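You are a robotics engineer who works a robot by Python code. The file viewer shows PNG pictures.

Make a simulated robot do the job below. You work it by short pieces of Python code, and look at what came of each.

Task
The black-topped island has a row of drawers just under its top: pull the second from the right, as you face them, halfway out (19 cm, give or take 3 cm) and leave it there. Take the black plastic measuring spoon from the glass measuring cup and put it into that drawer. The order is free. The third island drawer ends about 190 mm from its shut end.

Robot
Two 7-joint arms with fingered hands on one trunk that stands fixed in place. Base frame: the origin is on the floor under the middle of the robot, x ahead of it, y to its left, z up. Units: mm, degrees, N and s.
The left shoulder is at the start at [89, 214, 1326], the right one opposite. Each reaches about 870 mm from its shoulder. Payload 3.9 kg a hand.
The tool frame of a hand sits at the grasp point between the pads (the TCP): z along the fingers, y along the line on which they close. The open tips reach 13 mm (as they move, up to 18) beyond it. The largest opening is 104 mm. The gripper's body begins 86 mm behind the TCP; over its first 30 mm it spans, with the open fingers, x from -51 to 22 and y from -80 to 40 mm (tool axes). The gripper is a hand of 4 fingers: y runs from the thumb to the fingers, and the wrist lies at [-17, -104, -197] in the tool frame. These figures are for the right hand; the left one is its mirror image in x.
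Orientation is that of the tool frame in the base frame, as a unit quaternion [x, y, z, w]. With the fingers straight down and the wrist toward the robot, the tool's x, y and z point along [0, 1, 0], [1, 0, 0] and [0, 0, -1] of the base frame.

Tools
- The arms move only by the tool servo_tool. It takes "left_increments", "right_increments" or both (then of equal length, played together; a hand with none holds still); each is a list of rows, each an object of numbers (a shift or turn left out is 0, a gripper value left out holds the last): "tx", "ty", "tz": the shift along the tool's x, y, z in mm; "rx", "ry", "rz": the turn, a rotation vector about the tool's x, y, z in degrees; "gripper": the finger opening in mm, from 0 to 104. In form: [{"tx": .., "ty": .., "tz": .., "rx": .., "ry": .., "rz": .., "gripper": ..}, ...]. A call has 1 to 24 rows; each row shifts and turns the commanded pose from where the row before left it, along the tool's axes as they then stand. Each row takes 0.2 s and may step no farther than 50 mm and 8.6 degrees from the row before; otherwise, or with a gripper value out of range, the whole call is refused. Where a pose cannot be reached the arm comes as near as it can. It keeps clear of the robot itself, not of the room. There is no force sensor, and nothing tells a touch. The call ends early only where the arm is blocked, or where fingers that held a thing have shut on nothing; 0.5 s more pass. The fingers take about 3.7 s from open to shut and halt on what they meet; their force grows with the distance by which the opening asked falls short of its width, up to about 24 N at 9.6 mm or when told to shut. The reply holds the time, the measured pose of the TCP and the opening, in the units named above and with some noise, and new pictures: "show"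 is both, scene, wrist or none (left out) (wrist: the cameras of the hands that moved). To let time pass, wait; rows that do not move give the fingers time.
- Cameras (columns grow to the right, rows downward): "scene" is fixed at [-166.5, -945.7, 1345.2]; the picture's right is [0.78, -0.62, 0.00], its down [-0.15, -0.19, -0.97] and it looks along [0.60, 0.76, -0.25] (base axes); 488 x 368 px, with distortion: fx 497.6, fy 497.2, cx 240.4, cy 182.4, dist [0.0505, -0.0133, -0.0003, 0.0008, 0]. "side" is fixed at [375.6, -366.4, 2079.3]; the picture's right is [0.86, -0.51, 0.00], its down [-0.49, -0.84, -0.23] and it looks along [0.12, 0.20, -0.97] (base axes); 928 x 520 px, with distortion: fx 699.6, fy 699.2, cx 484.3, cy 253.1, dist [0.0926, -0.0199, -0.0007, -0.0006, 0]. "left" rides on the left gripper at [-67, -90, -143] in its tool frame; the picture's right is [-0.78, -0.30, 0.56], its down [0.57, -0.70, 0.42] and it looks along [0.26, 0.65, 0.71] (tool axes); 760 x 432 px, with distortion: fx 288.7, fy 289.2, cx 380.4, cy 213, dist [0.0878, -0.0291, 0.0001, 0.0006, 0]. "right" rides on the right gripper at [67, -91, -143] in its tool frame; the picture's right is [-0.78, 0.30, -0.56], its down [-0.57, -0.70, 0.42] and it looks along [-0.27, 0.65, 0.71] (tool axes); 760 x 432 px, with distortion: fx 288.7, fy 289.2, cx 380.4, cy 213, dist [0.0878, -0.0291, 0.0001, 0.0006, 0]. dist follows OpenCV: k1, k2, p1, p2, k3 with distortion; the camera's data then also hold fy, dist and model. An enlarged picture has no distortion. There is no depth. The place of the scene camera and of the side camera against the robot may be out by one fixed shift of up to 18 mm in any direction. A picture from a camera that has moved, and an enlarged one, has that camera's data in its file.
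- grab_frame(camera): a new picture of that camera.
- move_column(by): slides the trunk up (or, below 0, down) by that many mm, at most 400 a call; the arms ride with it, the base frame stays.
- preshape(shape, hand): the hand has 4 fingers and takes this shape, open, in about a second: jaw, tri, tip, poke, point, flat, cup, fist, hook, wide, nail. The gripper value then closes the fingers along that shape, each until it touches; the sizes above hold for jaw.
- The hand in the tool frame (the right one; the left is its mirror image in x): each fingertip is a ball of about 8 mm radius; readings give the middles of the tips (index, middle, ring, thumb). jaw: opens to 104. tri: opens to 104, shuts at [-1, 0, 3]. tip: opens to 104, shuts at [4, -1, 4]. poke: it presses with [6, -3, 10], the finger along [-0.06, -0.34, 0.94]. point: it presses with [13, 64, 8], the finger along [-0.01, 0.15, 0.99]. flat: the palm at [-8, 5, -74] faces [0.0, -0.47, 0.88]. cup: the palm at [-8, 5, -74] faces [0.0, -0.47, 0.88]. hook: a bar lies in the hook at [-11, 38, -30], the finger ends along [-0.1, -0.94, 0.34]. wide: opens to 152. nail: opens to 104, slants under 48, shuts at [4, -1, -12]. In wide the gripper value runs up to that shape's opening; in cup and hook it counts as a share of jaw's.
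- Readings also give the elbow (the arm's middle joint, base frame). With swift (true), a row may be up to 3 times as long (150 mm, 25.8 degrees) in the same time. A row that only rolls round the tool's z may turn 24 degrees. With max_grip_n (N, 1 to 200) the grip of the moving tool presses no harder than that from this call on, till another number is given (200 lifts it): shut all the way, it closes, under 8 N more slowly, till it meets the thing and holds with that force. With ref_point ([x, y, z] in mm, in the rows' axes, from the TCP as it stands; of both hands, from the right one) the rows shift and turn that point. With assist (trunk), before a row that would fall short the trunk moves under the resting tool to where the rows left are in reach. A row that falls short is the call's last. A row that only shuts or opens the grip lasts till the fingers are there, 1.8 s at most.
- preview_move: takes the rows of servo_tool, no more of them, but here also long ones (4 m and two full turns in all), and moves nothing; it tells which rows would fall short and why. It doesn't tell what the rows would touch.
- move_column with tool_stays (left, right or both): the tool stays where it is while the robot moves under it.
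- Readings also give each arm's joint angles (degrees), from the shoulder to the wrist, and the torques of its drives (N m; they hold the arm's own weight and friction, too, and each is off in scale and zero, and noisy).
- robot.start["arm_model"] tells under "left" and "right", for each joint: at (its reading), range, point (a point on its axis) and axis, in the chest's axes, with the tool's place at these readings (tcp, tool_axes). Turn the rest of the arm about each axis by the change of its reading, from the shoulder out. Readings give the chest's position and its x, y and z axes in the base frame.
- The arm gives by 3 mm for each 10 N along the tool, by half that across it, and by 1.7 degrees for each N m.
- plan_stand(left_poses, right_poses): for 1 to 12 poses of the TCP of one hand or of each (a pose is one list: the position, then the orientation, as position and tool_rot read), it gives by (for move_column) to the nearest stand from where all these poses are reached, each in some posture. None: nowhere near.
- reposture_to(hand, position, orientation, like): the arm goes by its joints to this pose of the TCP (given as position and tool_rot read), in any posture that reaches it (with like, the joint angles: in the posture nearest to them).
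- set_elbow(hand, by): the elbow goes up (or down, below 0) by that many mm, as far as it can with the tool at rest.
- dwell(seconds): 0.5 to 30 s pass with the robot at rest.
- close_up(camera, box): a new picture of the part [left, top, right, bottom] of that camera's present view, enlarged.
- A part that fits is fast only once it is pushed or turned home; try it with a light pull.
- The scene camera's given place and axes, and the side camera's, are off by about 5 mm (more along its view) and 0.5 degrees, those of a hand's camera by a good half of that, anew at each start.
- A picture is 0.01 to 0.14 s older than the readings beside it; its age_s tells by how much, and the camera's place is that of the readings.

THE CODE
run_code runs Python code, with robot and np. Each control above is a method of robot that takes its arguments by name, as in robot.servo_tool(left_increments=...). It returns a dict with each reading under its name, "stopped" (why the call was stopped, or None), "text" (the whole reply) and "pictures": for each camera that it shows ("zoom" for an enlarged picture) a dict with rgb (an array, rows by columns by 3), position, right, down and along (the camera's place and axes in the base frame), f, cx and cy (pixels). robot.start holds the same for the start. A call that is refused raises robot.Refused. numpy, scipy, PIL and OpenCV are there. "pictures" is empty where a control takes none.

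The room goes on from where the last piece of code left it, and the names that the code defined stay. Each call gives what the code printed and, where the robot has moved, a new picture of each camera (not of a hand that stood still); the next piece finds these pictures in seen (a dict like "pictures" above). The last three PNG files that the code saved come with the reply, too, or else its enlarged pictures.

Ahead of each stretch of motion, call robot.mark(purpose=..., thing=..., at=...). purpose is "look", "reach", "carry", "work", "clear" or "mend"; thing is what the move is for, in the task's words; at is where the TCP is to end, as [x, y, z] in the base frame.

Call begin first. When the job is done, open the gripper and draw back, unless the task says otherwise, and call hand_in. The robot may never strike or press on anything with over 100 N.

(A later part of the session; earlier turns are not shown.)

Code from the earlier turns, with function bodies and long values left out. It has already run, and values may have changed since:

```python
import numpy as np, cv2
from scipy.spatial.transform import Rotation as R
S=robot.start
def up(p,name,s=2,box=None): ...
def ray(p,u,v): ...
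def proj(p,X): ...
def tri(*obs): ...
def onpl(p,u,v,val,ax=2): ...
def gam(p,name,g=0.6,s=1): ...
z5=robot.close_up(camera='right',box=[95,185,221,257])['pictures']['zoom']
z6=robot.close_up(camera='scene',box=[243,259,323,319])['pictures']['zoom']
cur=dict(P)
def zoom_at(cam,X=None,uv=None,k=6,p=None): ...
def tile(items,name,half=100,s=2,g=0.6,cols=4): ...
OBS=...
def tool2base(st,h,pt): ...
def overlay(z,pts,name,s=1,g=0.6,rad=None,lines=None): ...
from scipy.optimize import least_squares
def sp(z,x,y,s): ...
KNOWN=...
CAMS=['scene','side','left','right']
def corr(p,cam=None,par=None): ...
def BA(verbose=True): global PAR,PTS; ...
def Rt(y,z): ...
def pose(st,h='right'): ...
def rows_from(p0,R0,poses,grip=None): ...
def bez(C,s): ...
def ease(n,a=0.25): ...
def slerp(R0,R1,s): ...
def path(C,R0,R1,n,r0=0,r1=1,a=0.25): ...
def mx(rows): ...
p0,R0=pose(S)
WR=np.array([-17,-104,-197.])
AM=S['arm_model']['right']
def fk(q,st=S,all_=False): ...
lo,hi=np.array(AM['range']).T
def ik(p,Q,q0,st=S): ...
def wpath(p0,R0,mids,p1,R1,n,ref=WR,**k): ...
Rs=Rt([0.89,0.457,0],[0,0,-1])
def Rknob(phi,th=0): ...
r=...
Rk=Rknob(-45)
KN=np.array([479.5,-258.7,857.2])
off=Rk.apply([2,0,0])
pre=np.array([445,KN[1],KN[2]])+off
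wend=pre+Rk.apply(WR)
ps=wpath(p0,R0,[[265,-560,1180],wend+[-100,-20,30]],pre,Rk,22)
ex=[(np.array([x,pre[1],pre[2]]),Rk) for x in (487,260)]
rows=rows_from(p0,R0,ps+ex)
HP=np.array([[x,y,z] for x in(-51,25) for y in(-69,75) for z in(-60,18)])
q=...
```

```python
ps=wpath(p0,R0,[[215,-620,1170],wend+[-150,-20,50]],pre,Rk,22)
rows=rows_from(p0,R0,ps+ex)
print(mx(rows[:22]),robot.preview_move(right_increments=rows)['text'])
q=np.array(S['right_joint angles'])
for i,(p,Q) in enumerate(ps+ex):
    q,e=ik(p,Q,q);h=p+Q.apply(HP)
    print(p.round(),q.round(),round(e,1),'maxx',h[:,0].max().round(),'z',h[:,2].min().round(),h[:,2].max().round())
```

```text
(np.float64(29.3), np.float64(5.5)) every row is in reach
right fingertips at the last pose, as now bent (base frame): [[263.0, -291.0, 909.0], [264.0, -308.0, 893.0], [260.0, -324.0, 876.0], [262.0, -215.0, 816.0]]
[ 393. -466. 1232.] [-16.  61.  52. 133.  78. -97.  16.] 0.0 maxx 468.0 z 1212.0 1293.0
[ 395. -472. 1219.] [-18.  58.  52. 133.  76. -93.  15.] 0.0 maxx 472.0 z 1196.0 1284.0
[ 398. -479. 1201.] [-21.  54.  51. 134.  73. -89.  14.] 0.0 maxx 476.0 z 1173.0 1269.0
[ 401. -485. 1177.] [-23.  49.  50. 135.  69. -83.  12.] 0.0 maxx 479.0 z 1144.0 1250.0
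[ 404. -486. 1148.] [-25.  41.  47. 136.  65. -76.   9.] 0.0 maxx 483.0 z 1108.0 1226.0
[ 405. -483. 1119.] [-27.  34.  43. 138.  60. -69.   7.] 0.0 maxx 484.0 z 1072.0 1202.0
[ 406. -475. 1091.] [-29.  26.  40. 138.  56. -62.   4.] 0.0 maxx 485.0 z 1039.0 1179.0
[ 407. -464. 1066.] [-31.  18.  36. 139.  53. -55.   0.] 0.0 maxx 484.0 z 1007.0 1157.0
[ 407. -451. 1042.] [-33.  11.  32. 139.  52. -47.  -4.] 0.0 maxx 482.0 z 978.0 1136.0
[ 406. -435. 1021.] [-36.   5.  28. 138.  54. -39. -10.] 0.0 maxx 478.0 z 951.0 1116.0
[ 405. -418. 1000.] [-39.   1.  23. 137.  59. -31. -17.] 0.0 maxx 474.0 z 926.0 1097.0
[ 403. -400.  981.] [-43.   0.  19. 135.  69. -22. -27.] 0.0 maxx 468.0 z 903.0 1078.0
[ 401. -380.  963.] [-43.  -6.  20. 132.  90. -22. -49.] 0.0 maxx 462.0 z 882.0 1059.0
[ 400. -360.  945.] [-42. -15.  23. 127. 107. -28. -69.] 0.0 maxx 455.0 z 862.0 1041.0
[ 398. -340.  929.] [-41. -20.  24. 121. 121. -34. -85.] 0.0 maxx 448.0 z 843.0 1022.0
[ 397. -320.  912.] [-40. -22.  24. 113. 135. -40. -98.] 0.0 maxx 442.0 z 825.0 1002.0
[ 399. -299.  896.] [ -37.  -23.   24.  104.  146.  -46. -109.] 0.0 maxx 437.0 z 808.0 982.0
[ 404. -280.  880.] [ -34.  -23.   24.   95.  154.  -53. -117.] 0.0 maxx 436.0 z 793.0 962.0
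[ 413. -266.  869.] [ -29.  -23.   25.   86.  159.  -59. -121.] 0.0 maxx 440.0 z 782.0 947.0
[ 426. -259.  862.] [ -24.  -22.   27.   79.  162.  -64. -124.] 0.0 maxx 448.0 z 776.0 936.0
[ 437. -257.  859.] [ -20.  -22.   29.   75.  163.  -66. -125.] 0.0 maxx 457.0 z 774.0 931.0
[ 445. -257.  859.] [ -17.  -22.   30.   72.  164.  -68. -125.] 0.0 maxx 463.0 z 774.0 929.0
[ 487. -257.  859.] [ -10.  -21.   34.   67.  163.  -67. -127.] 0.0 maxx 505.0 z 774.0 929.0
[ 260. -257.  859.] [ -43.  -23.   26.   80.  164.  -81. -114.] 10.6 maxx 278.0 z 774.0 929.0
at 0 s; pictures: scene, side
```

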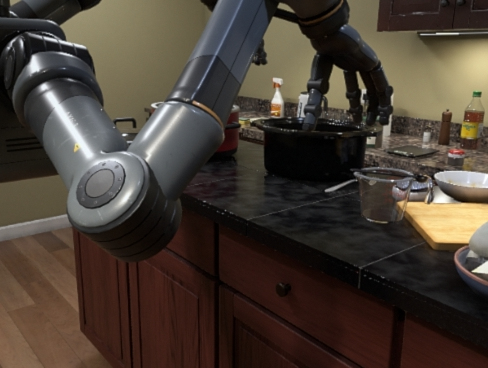

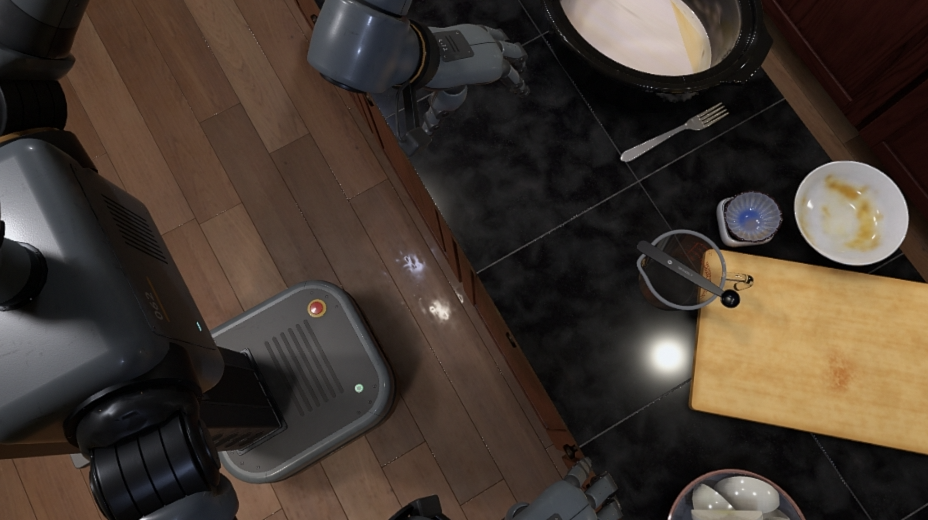

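```python
def show(st,h='right'):
    for k in ['stopped','t',h+'_position',h+'_tool_rot',h+'_width',h+'_fingertips',h+'_joint angles',h+'_joint torques',h+'_elbow','chest position','left_position']: print(k,st.get(k))
robot.mark(purpose='reach',thing='knob of the second drawer from the right',at=[488,-257,859])
rows=rows_from(p0,R0,ps,grip=[max(52,104-5*(i+1)) for i in range(len(ps))])
st=robot.servo_tool(right_increments=rows,show='both')
show(st);print(st['text'][:300])
```

```text
stopped None
t 4.9
right_position [446.0, -257.3, 859.3]
right_tool_rot [0.653, 0.272, 0.653, 0.269]
right_width 50.7
right_fingertips [[10.1, 32.9, 3.6], [-10.7, 33.0, 3.9], [-31.6, 34.5, 0.3], [0.1, -34.2, 3.2]]
right_joint angles [-16.6, 12.7, -30.9, 78.7, 52.5, 76.9, 6.2]
right_joint torques [1.46, -1.11, 1.22, 6.26, -1.38, 0.5, -0.11]
right_elbow [10.5, -269.8, 1016.9]
chest position [1.2, -0.8, 1298.1]
left_position [545.4, -38.8, 1311.5]
t: 4.9
left_position: [545.4, -38.8, 1311.5]
left_tool_rot: [0.707, 0.707, 0.0, 0.0]
left_width: 103.9
left_shape: jaw
left_fingertips: [[-12.2, 58.5, 2.8], [11.1, 60.2, 4.1], [34.5, 59.8, -0.1], [-0.4, -60.0, 1.0]]
left_joint angles: [114.6, 48.1, -77.7, 87.3, -94.0, 83.4, -115.0]
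left_joint torque
at 5 s; pictures: scene, right, side
```

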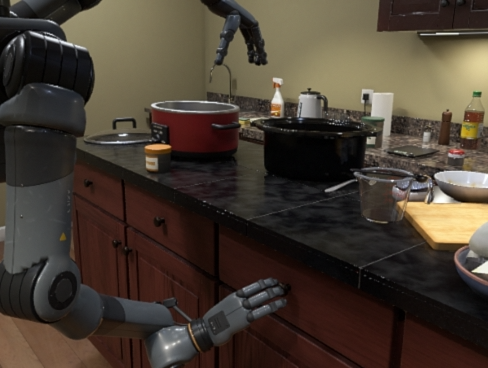

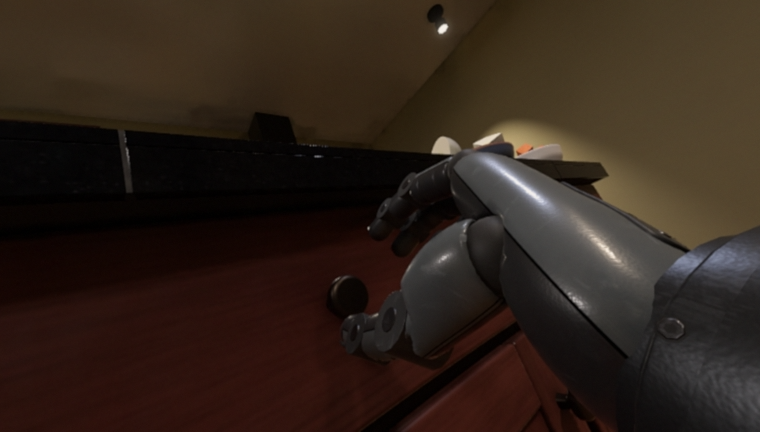

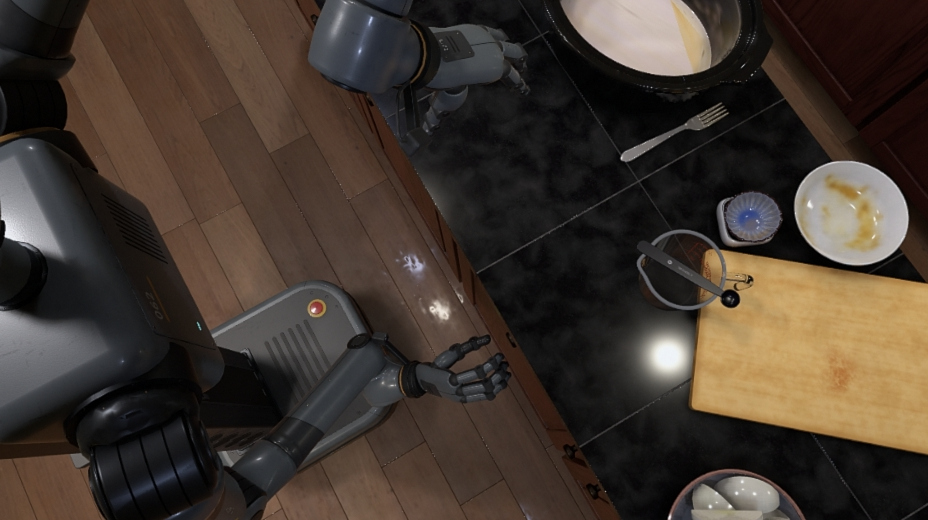

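```python
def upd():
    for k,v in seen.items():
        if k in CAMS: v['cam']=k;cur[k]=v
upd()
def zm(cam,X,k=6):
    z=zoom_at(cam,X=X,k=k,p=corr(cur[cam],cam));z['cam']=cam;return z
def circ(c,r,ax=0,n=24):
    t=np.linspace(0,2*np.pi,n+1);o=np.zeros((n+1,3));o[:,(ax+1)%3]=np.cos(t);o[:,(ax+2)%3]=np.sin(t);p=np.array(c)+r*o
    return list(zip(p[:-1],p[1:]))
tips=[tool2base(st,'right',t) for t in st['right_fingertips']]
L=circ([483,-258.7,857.2],16)+circ([503,-259,857.2],7)
y1=zm('right',[460,-262,862],2.5);overlay(corr(y1),tips,'a.png',s=1.6,rad=8,lines=L,g=0.5)
y2=zm('side',[455,-268,860]);overlay(corr(y2),tips,'b.png',s=1.5,rad=8,lines=L)
y3=zm('scene',[455,-268,865]);overlay(corr(y3),tips,'c.png',s=2,rad=8,lines=L)
st_pre=st;rc_pre=cur['right']
```

```text
at 5 s; pictures: a.png, b.png, c.png
```

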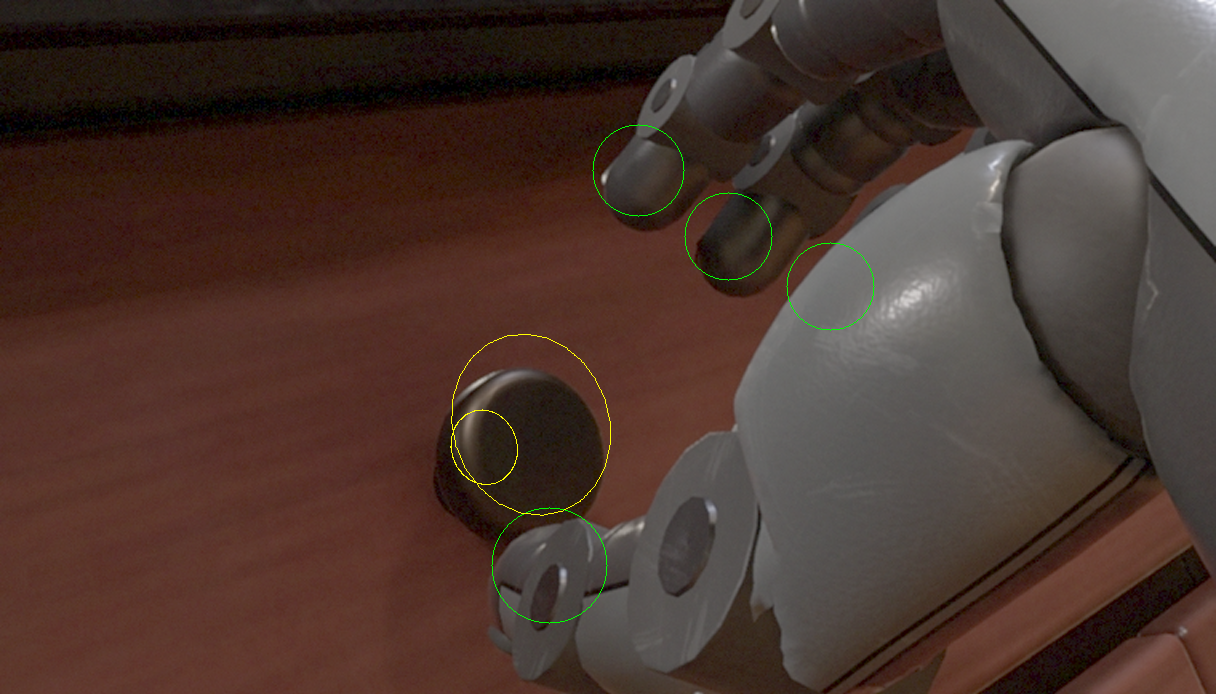

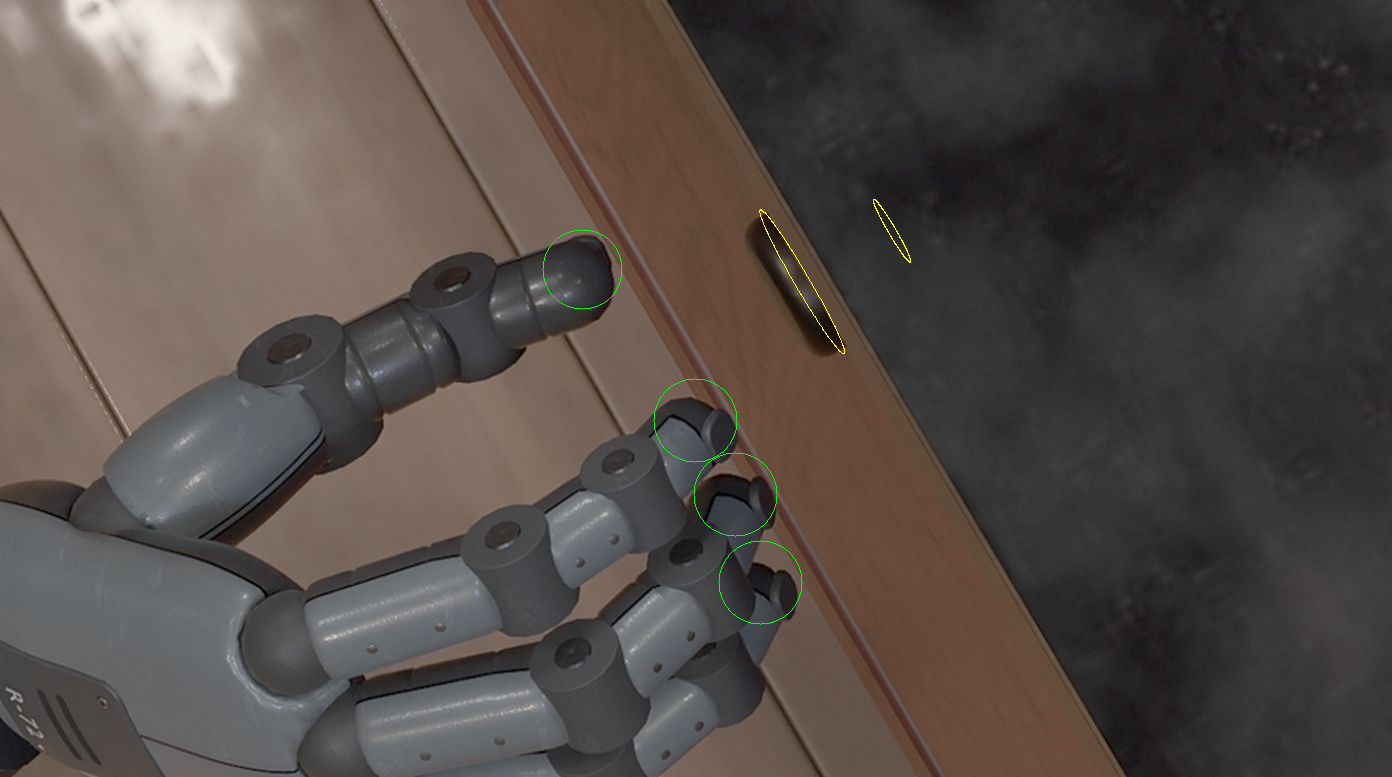

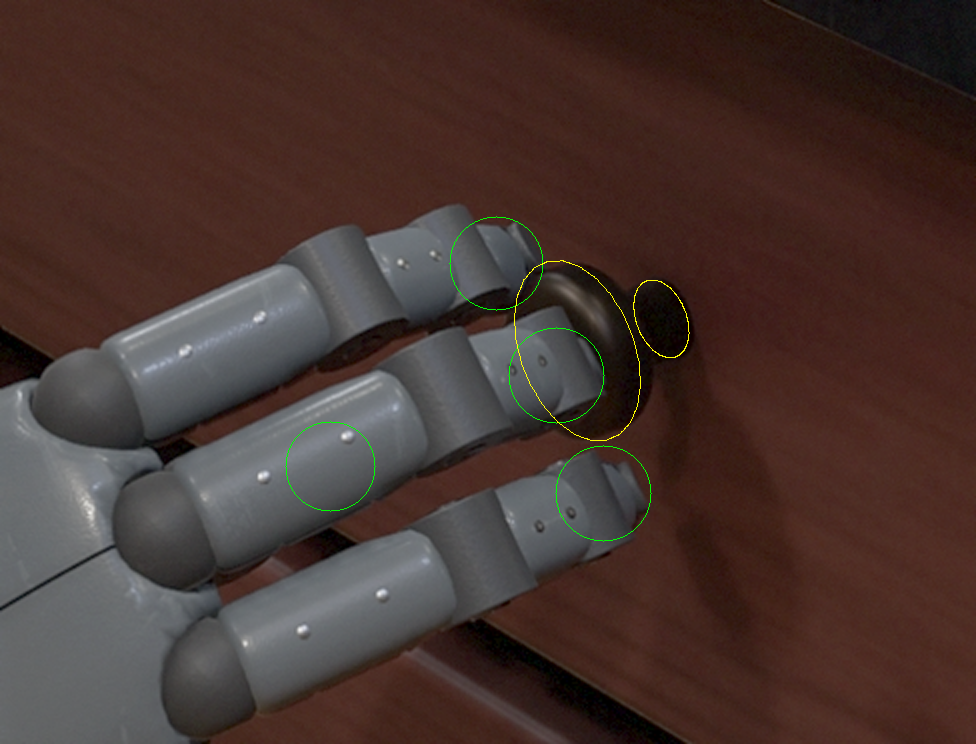

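```python
KNOWN+=[(tips[0],sp(y1,649,184,1.6)),(tips[1],sp(y1,739,253,1.6)),(tips[3],sp(y2,574,282,1.5)),(tips[0],sp(y2,688,438,1.5)),(tips[1],sp(y2,731,514,1.5)),(tips[2],sp(y3,598,506,2))]
OBS['knob']=[(z5,363,242),sp(z6,471,380,2),sp(y1,521,456,1.6)]
y4=zm('right',PTS['e1']+[0,0,-20],4);overlay(corr(y4),[PTS['e1']],'a.png',s=1.6,g=0.5)
y5=zm('right',[484,-258,853],5);gam(y5,'b.png',g=0.45,s=1.6)
BA()
```

```text
cost 13.997952532776994 54
[[-0.19 -0.65 -1.73 -0.69  0.09 -0.44]
 [-0.48 -0.84  5.37  0.25 -0.08 -0.18]
 [-0.24  0.17  3.76  0.06 -0.09  0.17]
 [ 0.05 -3.13 -2.54  0.37 -0.01  0.08]] [-1.8 10.  -8.1]
e1 [ 479.9 -148.6  980.8] [0.8 0.9 0.9] [0.2, 0.2, 0.3, 0.1]
cross [ 784.8 -148.8  980.6] [1.4 1.1 1. ] [0.1, 0.1, 0.0, 0.0]
e2 [ 479.2 -453.2  980.5] [0.8 0.7 0.9] [0.1, 0.2, 0.2]
ring [ 717.5 -293.4 1082. ] [1.1 0.8 0.9] [0.2, 0.1, 0.2, 0.1]
bowl [ 760.7 -379.8 1081.3] [1.4 1.  1.2] [0.1, 0.4, 0.7, 0.2]
end [ 693.3 -248.8 1082.5] [1.2 0.9 1.1] [0.4, 0.5, 0.2, 0.2]
knob [ 486.6 -256.   855.7] [1.  0.9 1. ] [0.3, 0.5, 0.4]
at 5 s; pictures: a.png, b.png
```

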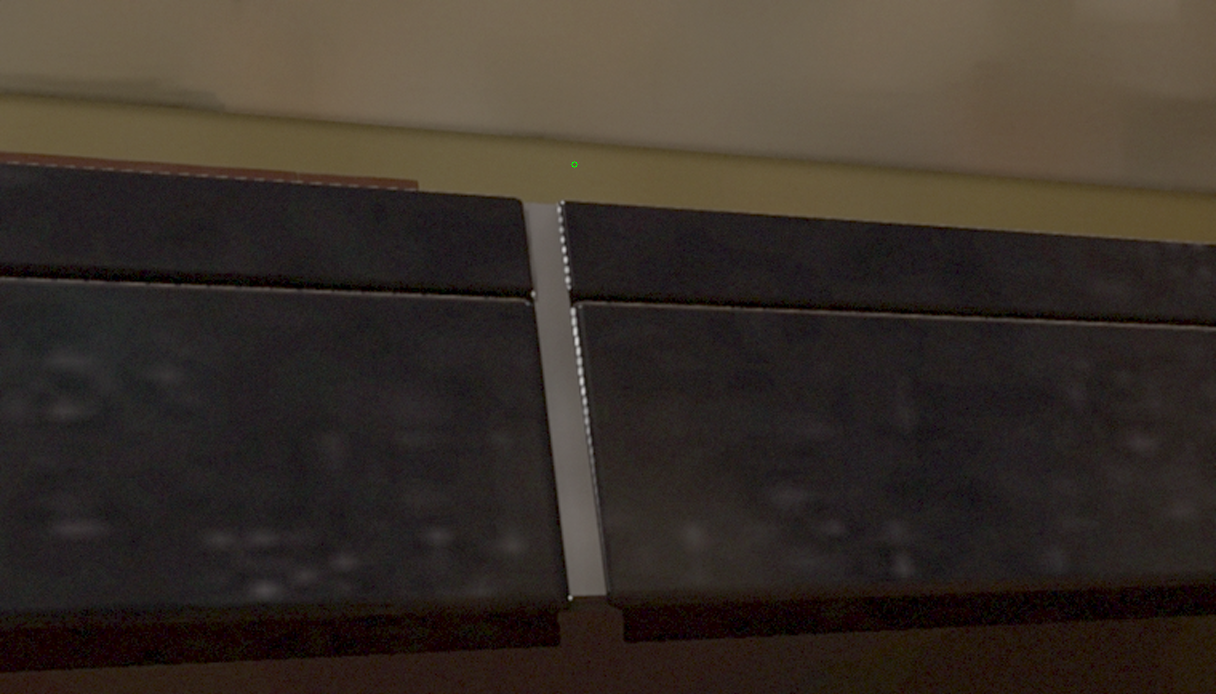

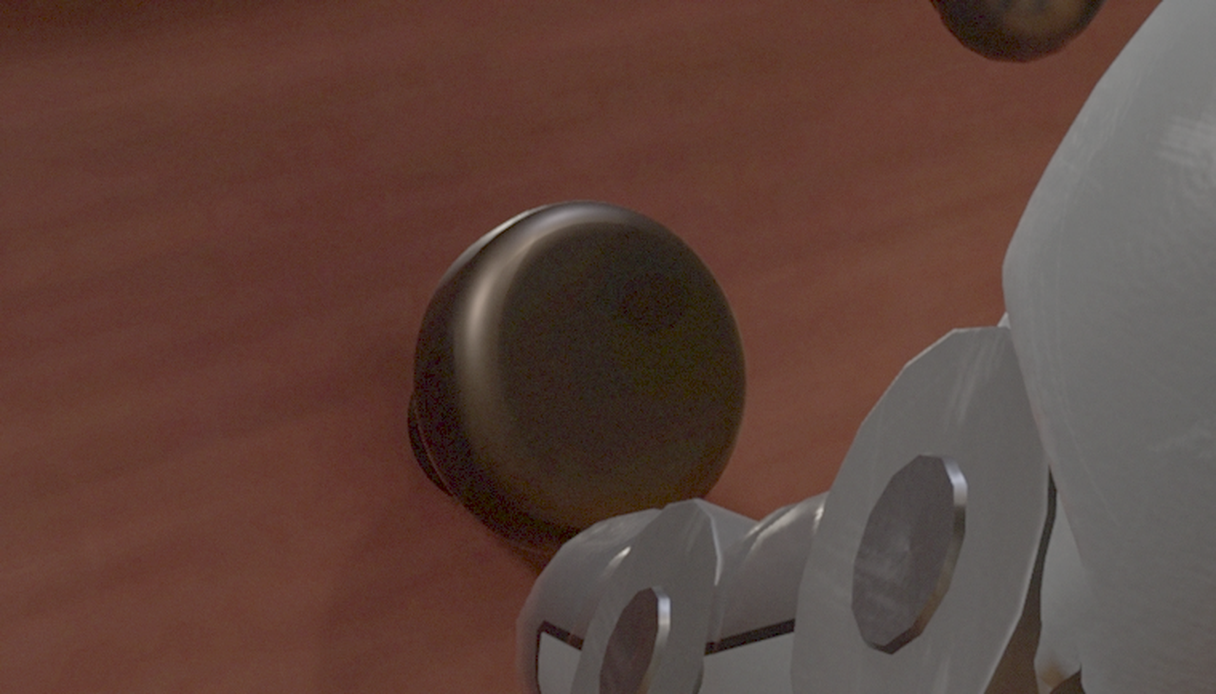

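```python
OBS['e1'].append(sp(y4,542,202,1.6));OBS['knob'][2]=sp(y5,579,377,1.6)
BA()
print('knob face',tri((corr(z5),353,252),sp(corr(z6),453,385,2)))
print('knob base',tri((corr(z5),425,189),sp(corr(z6),560,347,2)))
rp=corr(rc_pre)
gam(rc_pre,'a.png',s=2,g=0.5)
```

```text
cost 14.114567752814752 56
[[-0.16 -0.66 -1.72 -0.69  0.08 -0.44]
 [-0.51 -0.84  5.38  0.25 -0.08 -0.19]
 [-0.26  0.19  3.77  0.06 -0.09  0.17]
 [ 0.21 -3.03 -2.32  0.38 -0.04  0.08]] [-1.7  9.9 -8.1]
e1 [ 479.9 -148.5  980.8] [0.6 0.7 0.8] [0.2, 0.2, 0.3, 0.2, 0.1]
cross [ 784.8 -148.7  980.6] [1.  1.  0.8] [0.1, 0.1, 0.0, 0.0]
e2 [ 479.2 -453.2  980.5] [0.7 0.7 0.8] [0.1, 0.2, 0.2]
ring [ 717.5 -293.3 1082. ] [0.8 0.8 0.8] [0.2, 0.1, 0.2, 0.1]
bowl [ 760.7 -379.7 1081.3] [1.2 1.  1.1] [0.1, 0.4, 0.7, 0.3]
end [ 693.3 -248.7 1082.5] [1.  0.9 1.1] [0.5, 0.5, 0.2, 0.2]
knob [ 486.6 -255.9  855.6] [0.9 0.9 1. ] [0.3, 0.6, 0.4]
knob face (array([ 482.3, -256.4,  856.9]), [0.2, 0.2])
knob base (array([ 506. , -257.3,  857. ]), [0.2, 0.2])
at 5 s; pictures: a.png
```

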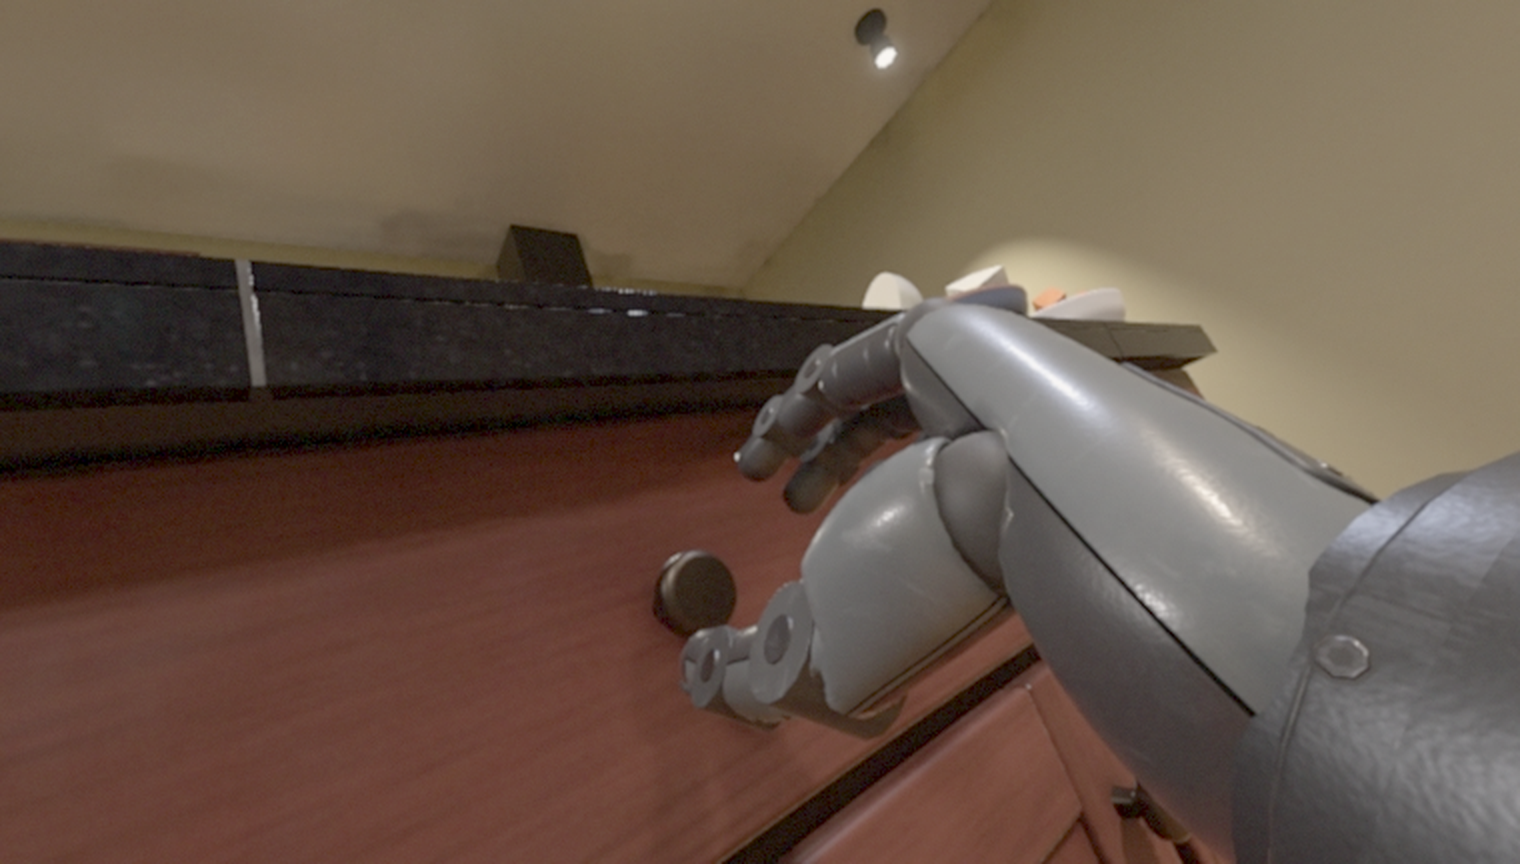

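```python
p,Q=pose(st)
g=np.array([490.5,-256,856.5])
ps=path([p,[465,-256,856.5],g],Q,Rk,5,a=0.4)
rows=rows_from(p,Q,ps)+[{'gripper':0}]
robot.mark(purpose='reach',thing='knob of the second drawer from the right',at=list(g))
st=robot.servo_tool(right_increments=rows,show='both');show(st)
for k,v in st['pictures'].items(): v['cam']=k;cur[k]=v
y=zm('right',g,3);gam(y,'a.png',g=0.45,s=1.6)
y=zm('scene',g,6);gam(y,'b.png',g=0.5,s=2)
```

```text
stopped None
t 8.6
right_position [492.5, -254.4, 854.2]
right_tool_rot [0.655, 0.271, 0.652, 0.27]
right_width 15.2
right_fingertips [[7.1, 12.0, 3.4], [-11.2, 10.9, 3.3], [-30.4, 9.6, 0.4], [0.2, -14.7, 1.1]]
right_joint angles [-8.3, 13.0, -32.6, 72.6, 58.1, 77.4, 4.7]
right_joint torques [3.82, 0.01, 3.91, 6.07, -1.22, 1.96, 0.04]
right_elbow [50.1, -274.4, 1011.5]
chest position [2.2, -0.3, 1296.8]
left_position [547.0, -35.9, 1311.4]
at 9 s; pictures: scene, right, side, a.png, b.png
```

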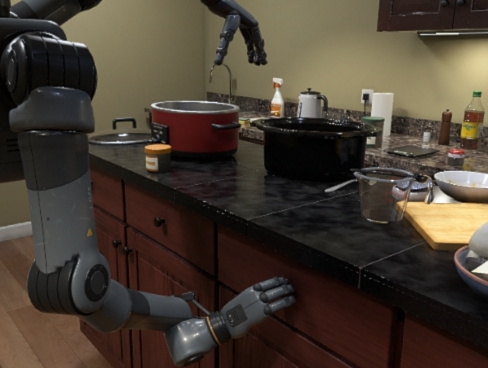

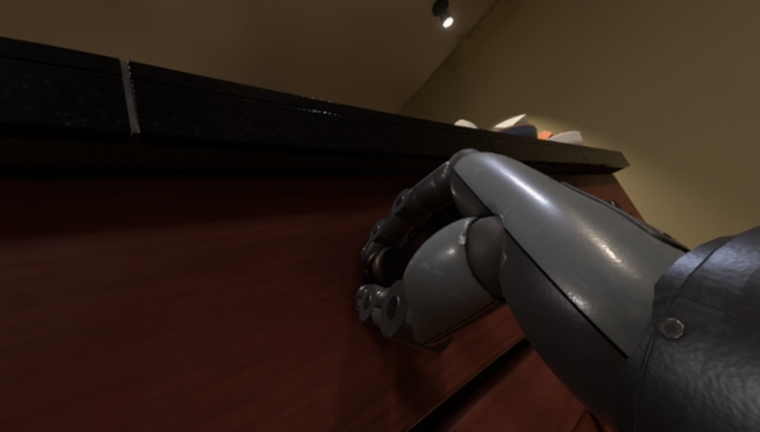

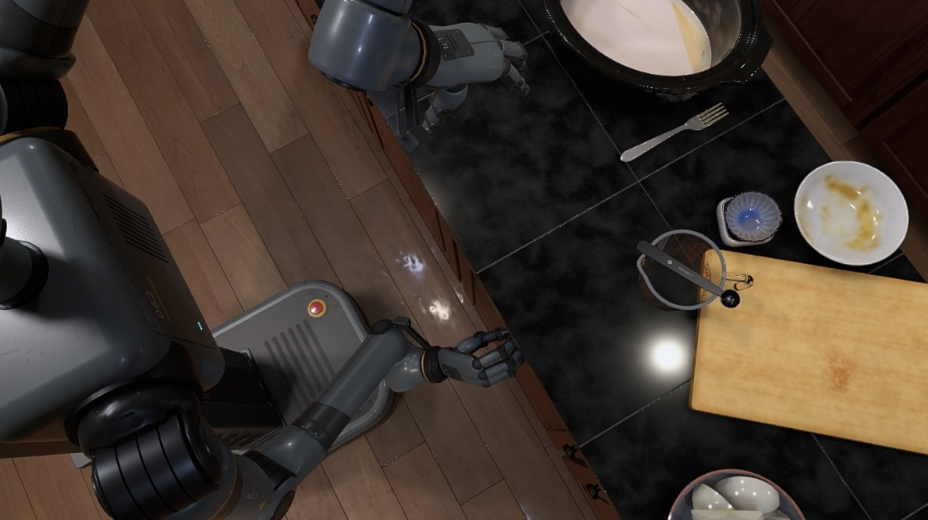

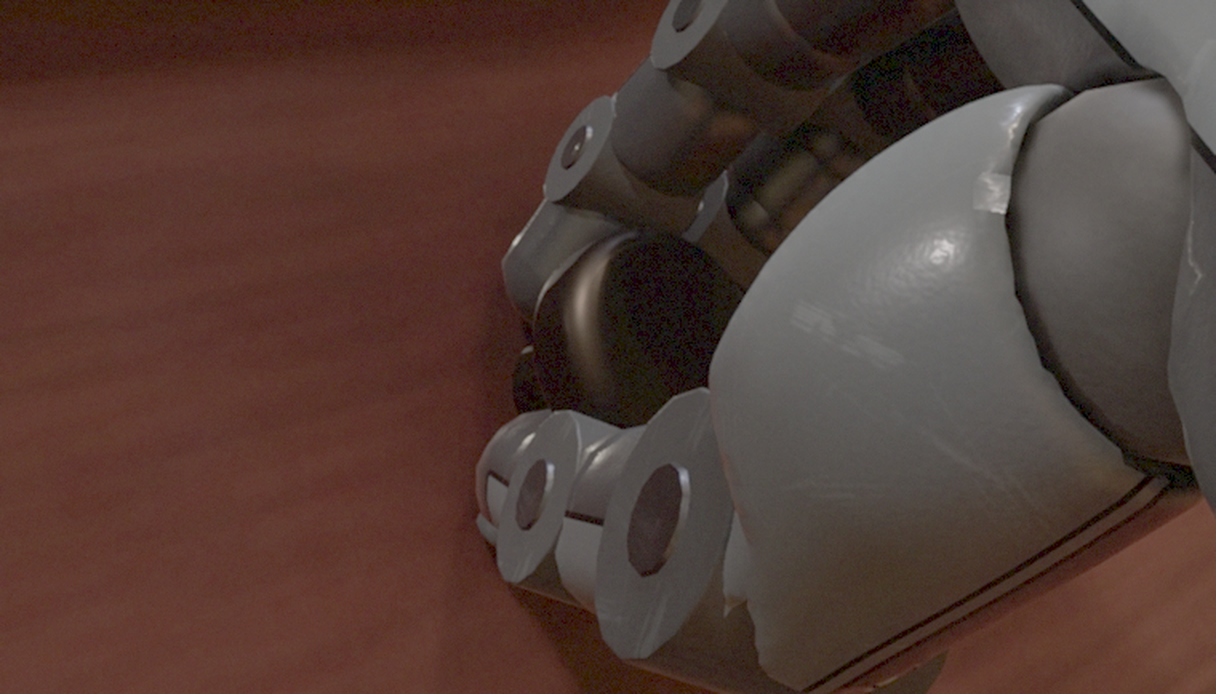

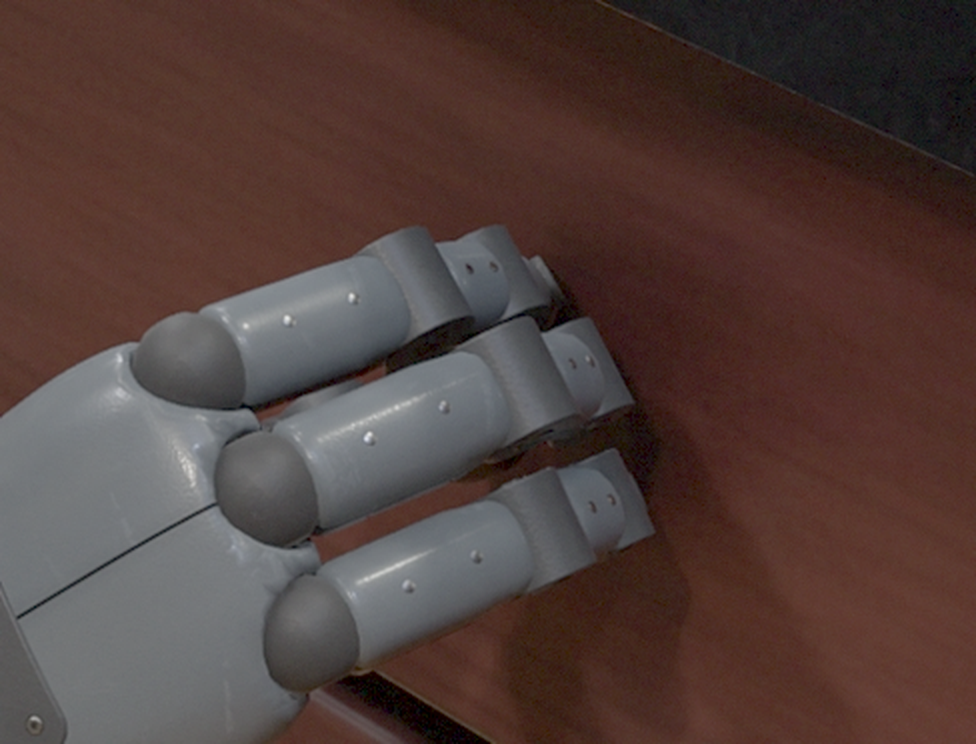

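```python
p,Q=pose(st);p_grip=p.copy()
e=np.diff(np.r_[0,ease(16,0.3)])*194
rows=[{'tz':-float(d)} for d in e]
pv=robot.preview_move(right_increments=rows);print(pv['text'])
if 'every row' in pv['text']:
    robot.mark(purpose='work',thing='second drawer from the right',at=[297,-256,856])
    st=robot.servo_tool(right_increments=rows,show='both');show(st)
```

```text
every row is in reach
right fingertips at the last pose, as now bent (base frame): [[299.0, -258.0, 870.0], [299.0, -271.0, 855.0], [296.0, -283.0, 841.0], [297.0, -246.0, 844.0]]
stopped None
t 12.1
right_position [297.1, -254.1, 855.3]
right_tool_rot [0.654, 0.269, 0.652, 0.271]
right_width 13.7
right_fingertips [[7.1, 12.0, 3.4], [-11.2, 10.9, 3.3], [-29.7, 8.6, 0.0], [0.2, -14.7, 1.1]]
right_joint angles [-33.4, 19.1, -39.0, 86.4, 49.1, 89.7, 8.4]
right_joint torques [-4.4, 0.25, 1.35, 5.19, -1.16, 1.56, 0.06]
right_elbow [-81.6, -289.1, 1056.5]
chest position [0.2, -0.7, 1298.0]
left_position [546.3, -37.7, 1311.8]
at 12 s; pictures: scene, right, side
```

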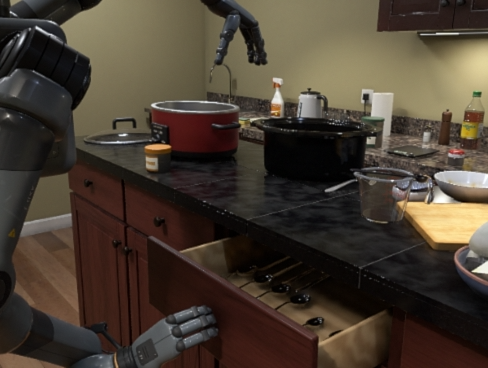

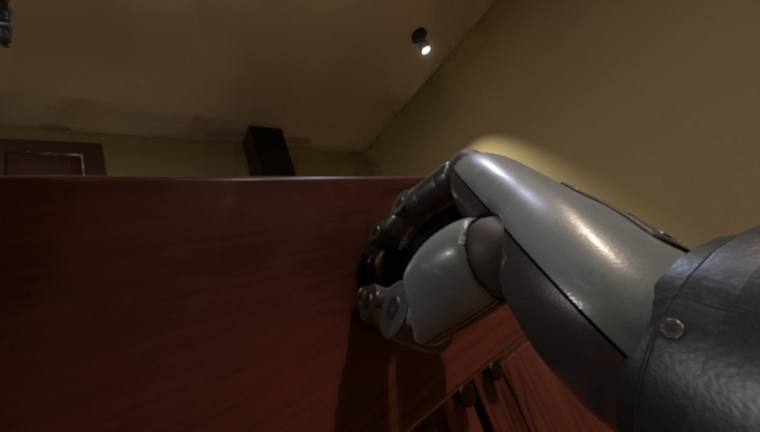

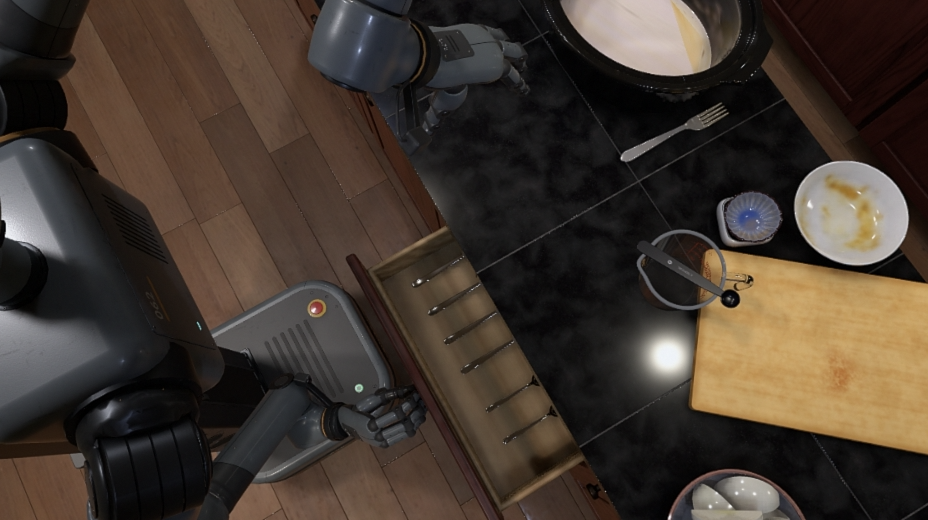

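```python
upd()
d1=robot.close_up(camera='side',box=[250,210,700,520])['pictures']['zoom'];d1['cam']='side';gam(d1,'a.png',s=2)
d2=robot.close_up(camera='scene',box=[135,215,275,320])['pictures']['zoom'];d2['cam']='scene';gam(d2,'b.png',s=3,g=0.5)
d3=robot.close_up(camera='scene',box=[270,263,410,368])['pictures']['zoom'];d3['cam']='scene';gam(d3,'c.png',s=3,g=0.5)
```

```text
at 12 s; pictures: a.png, b.png, c.png
```

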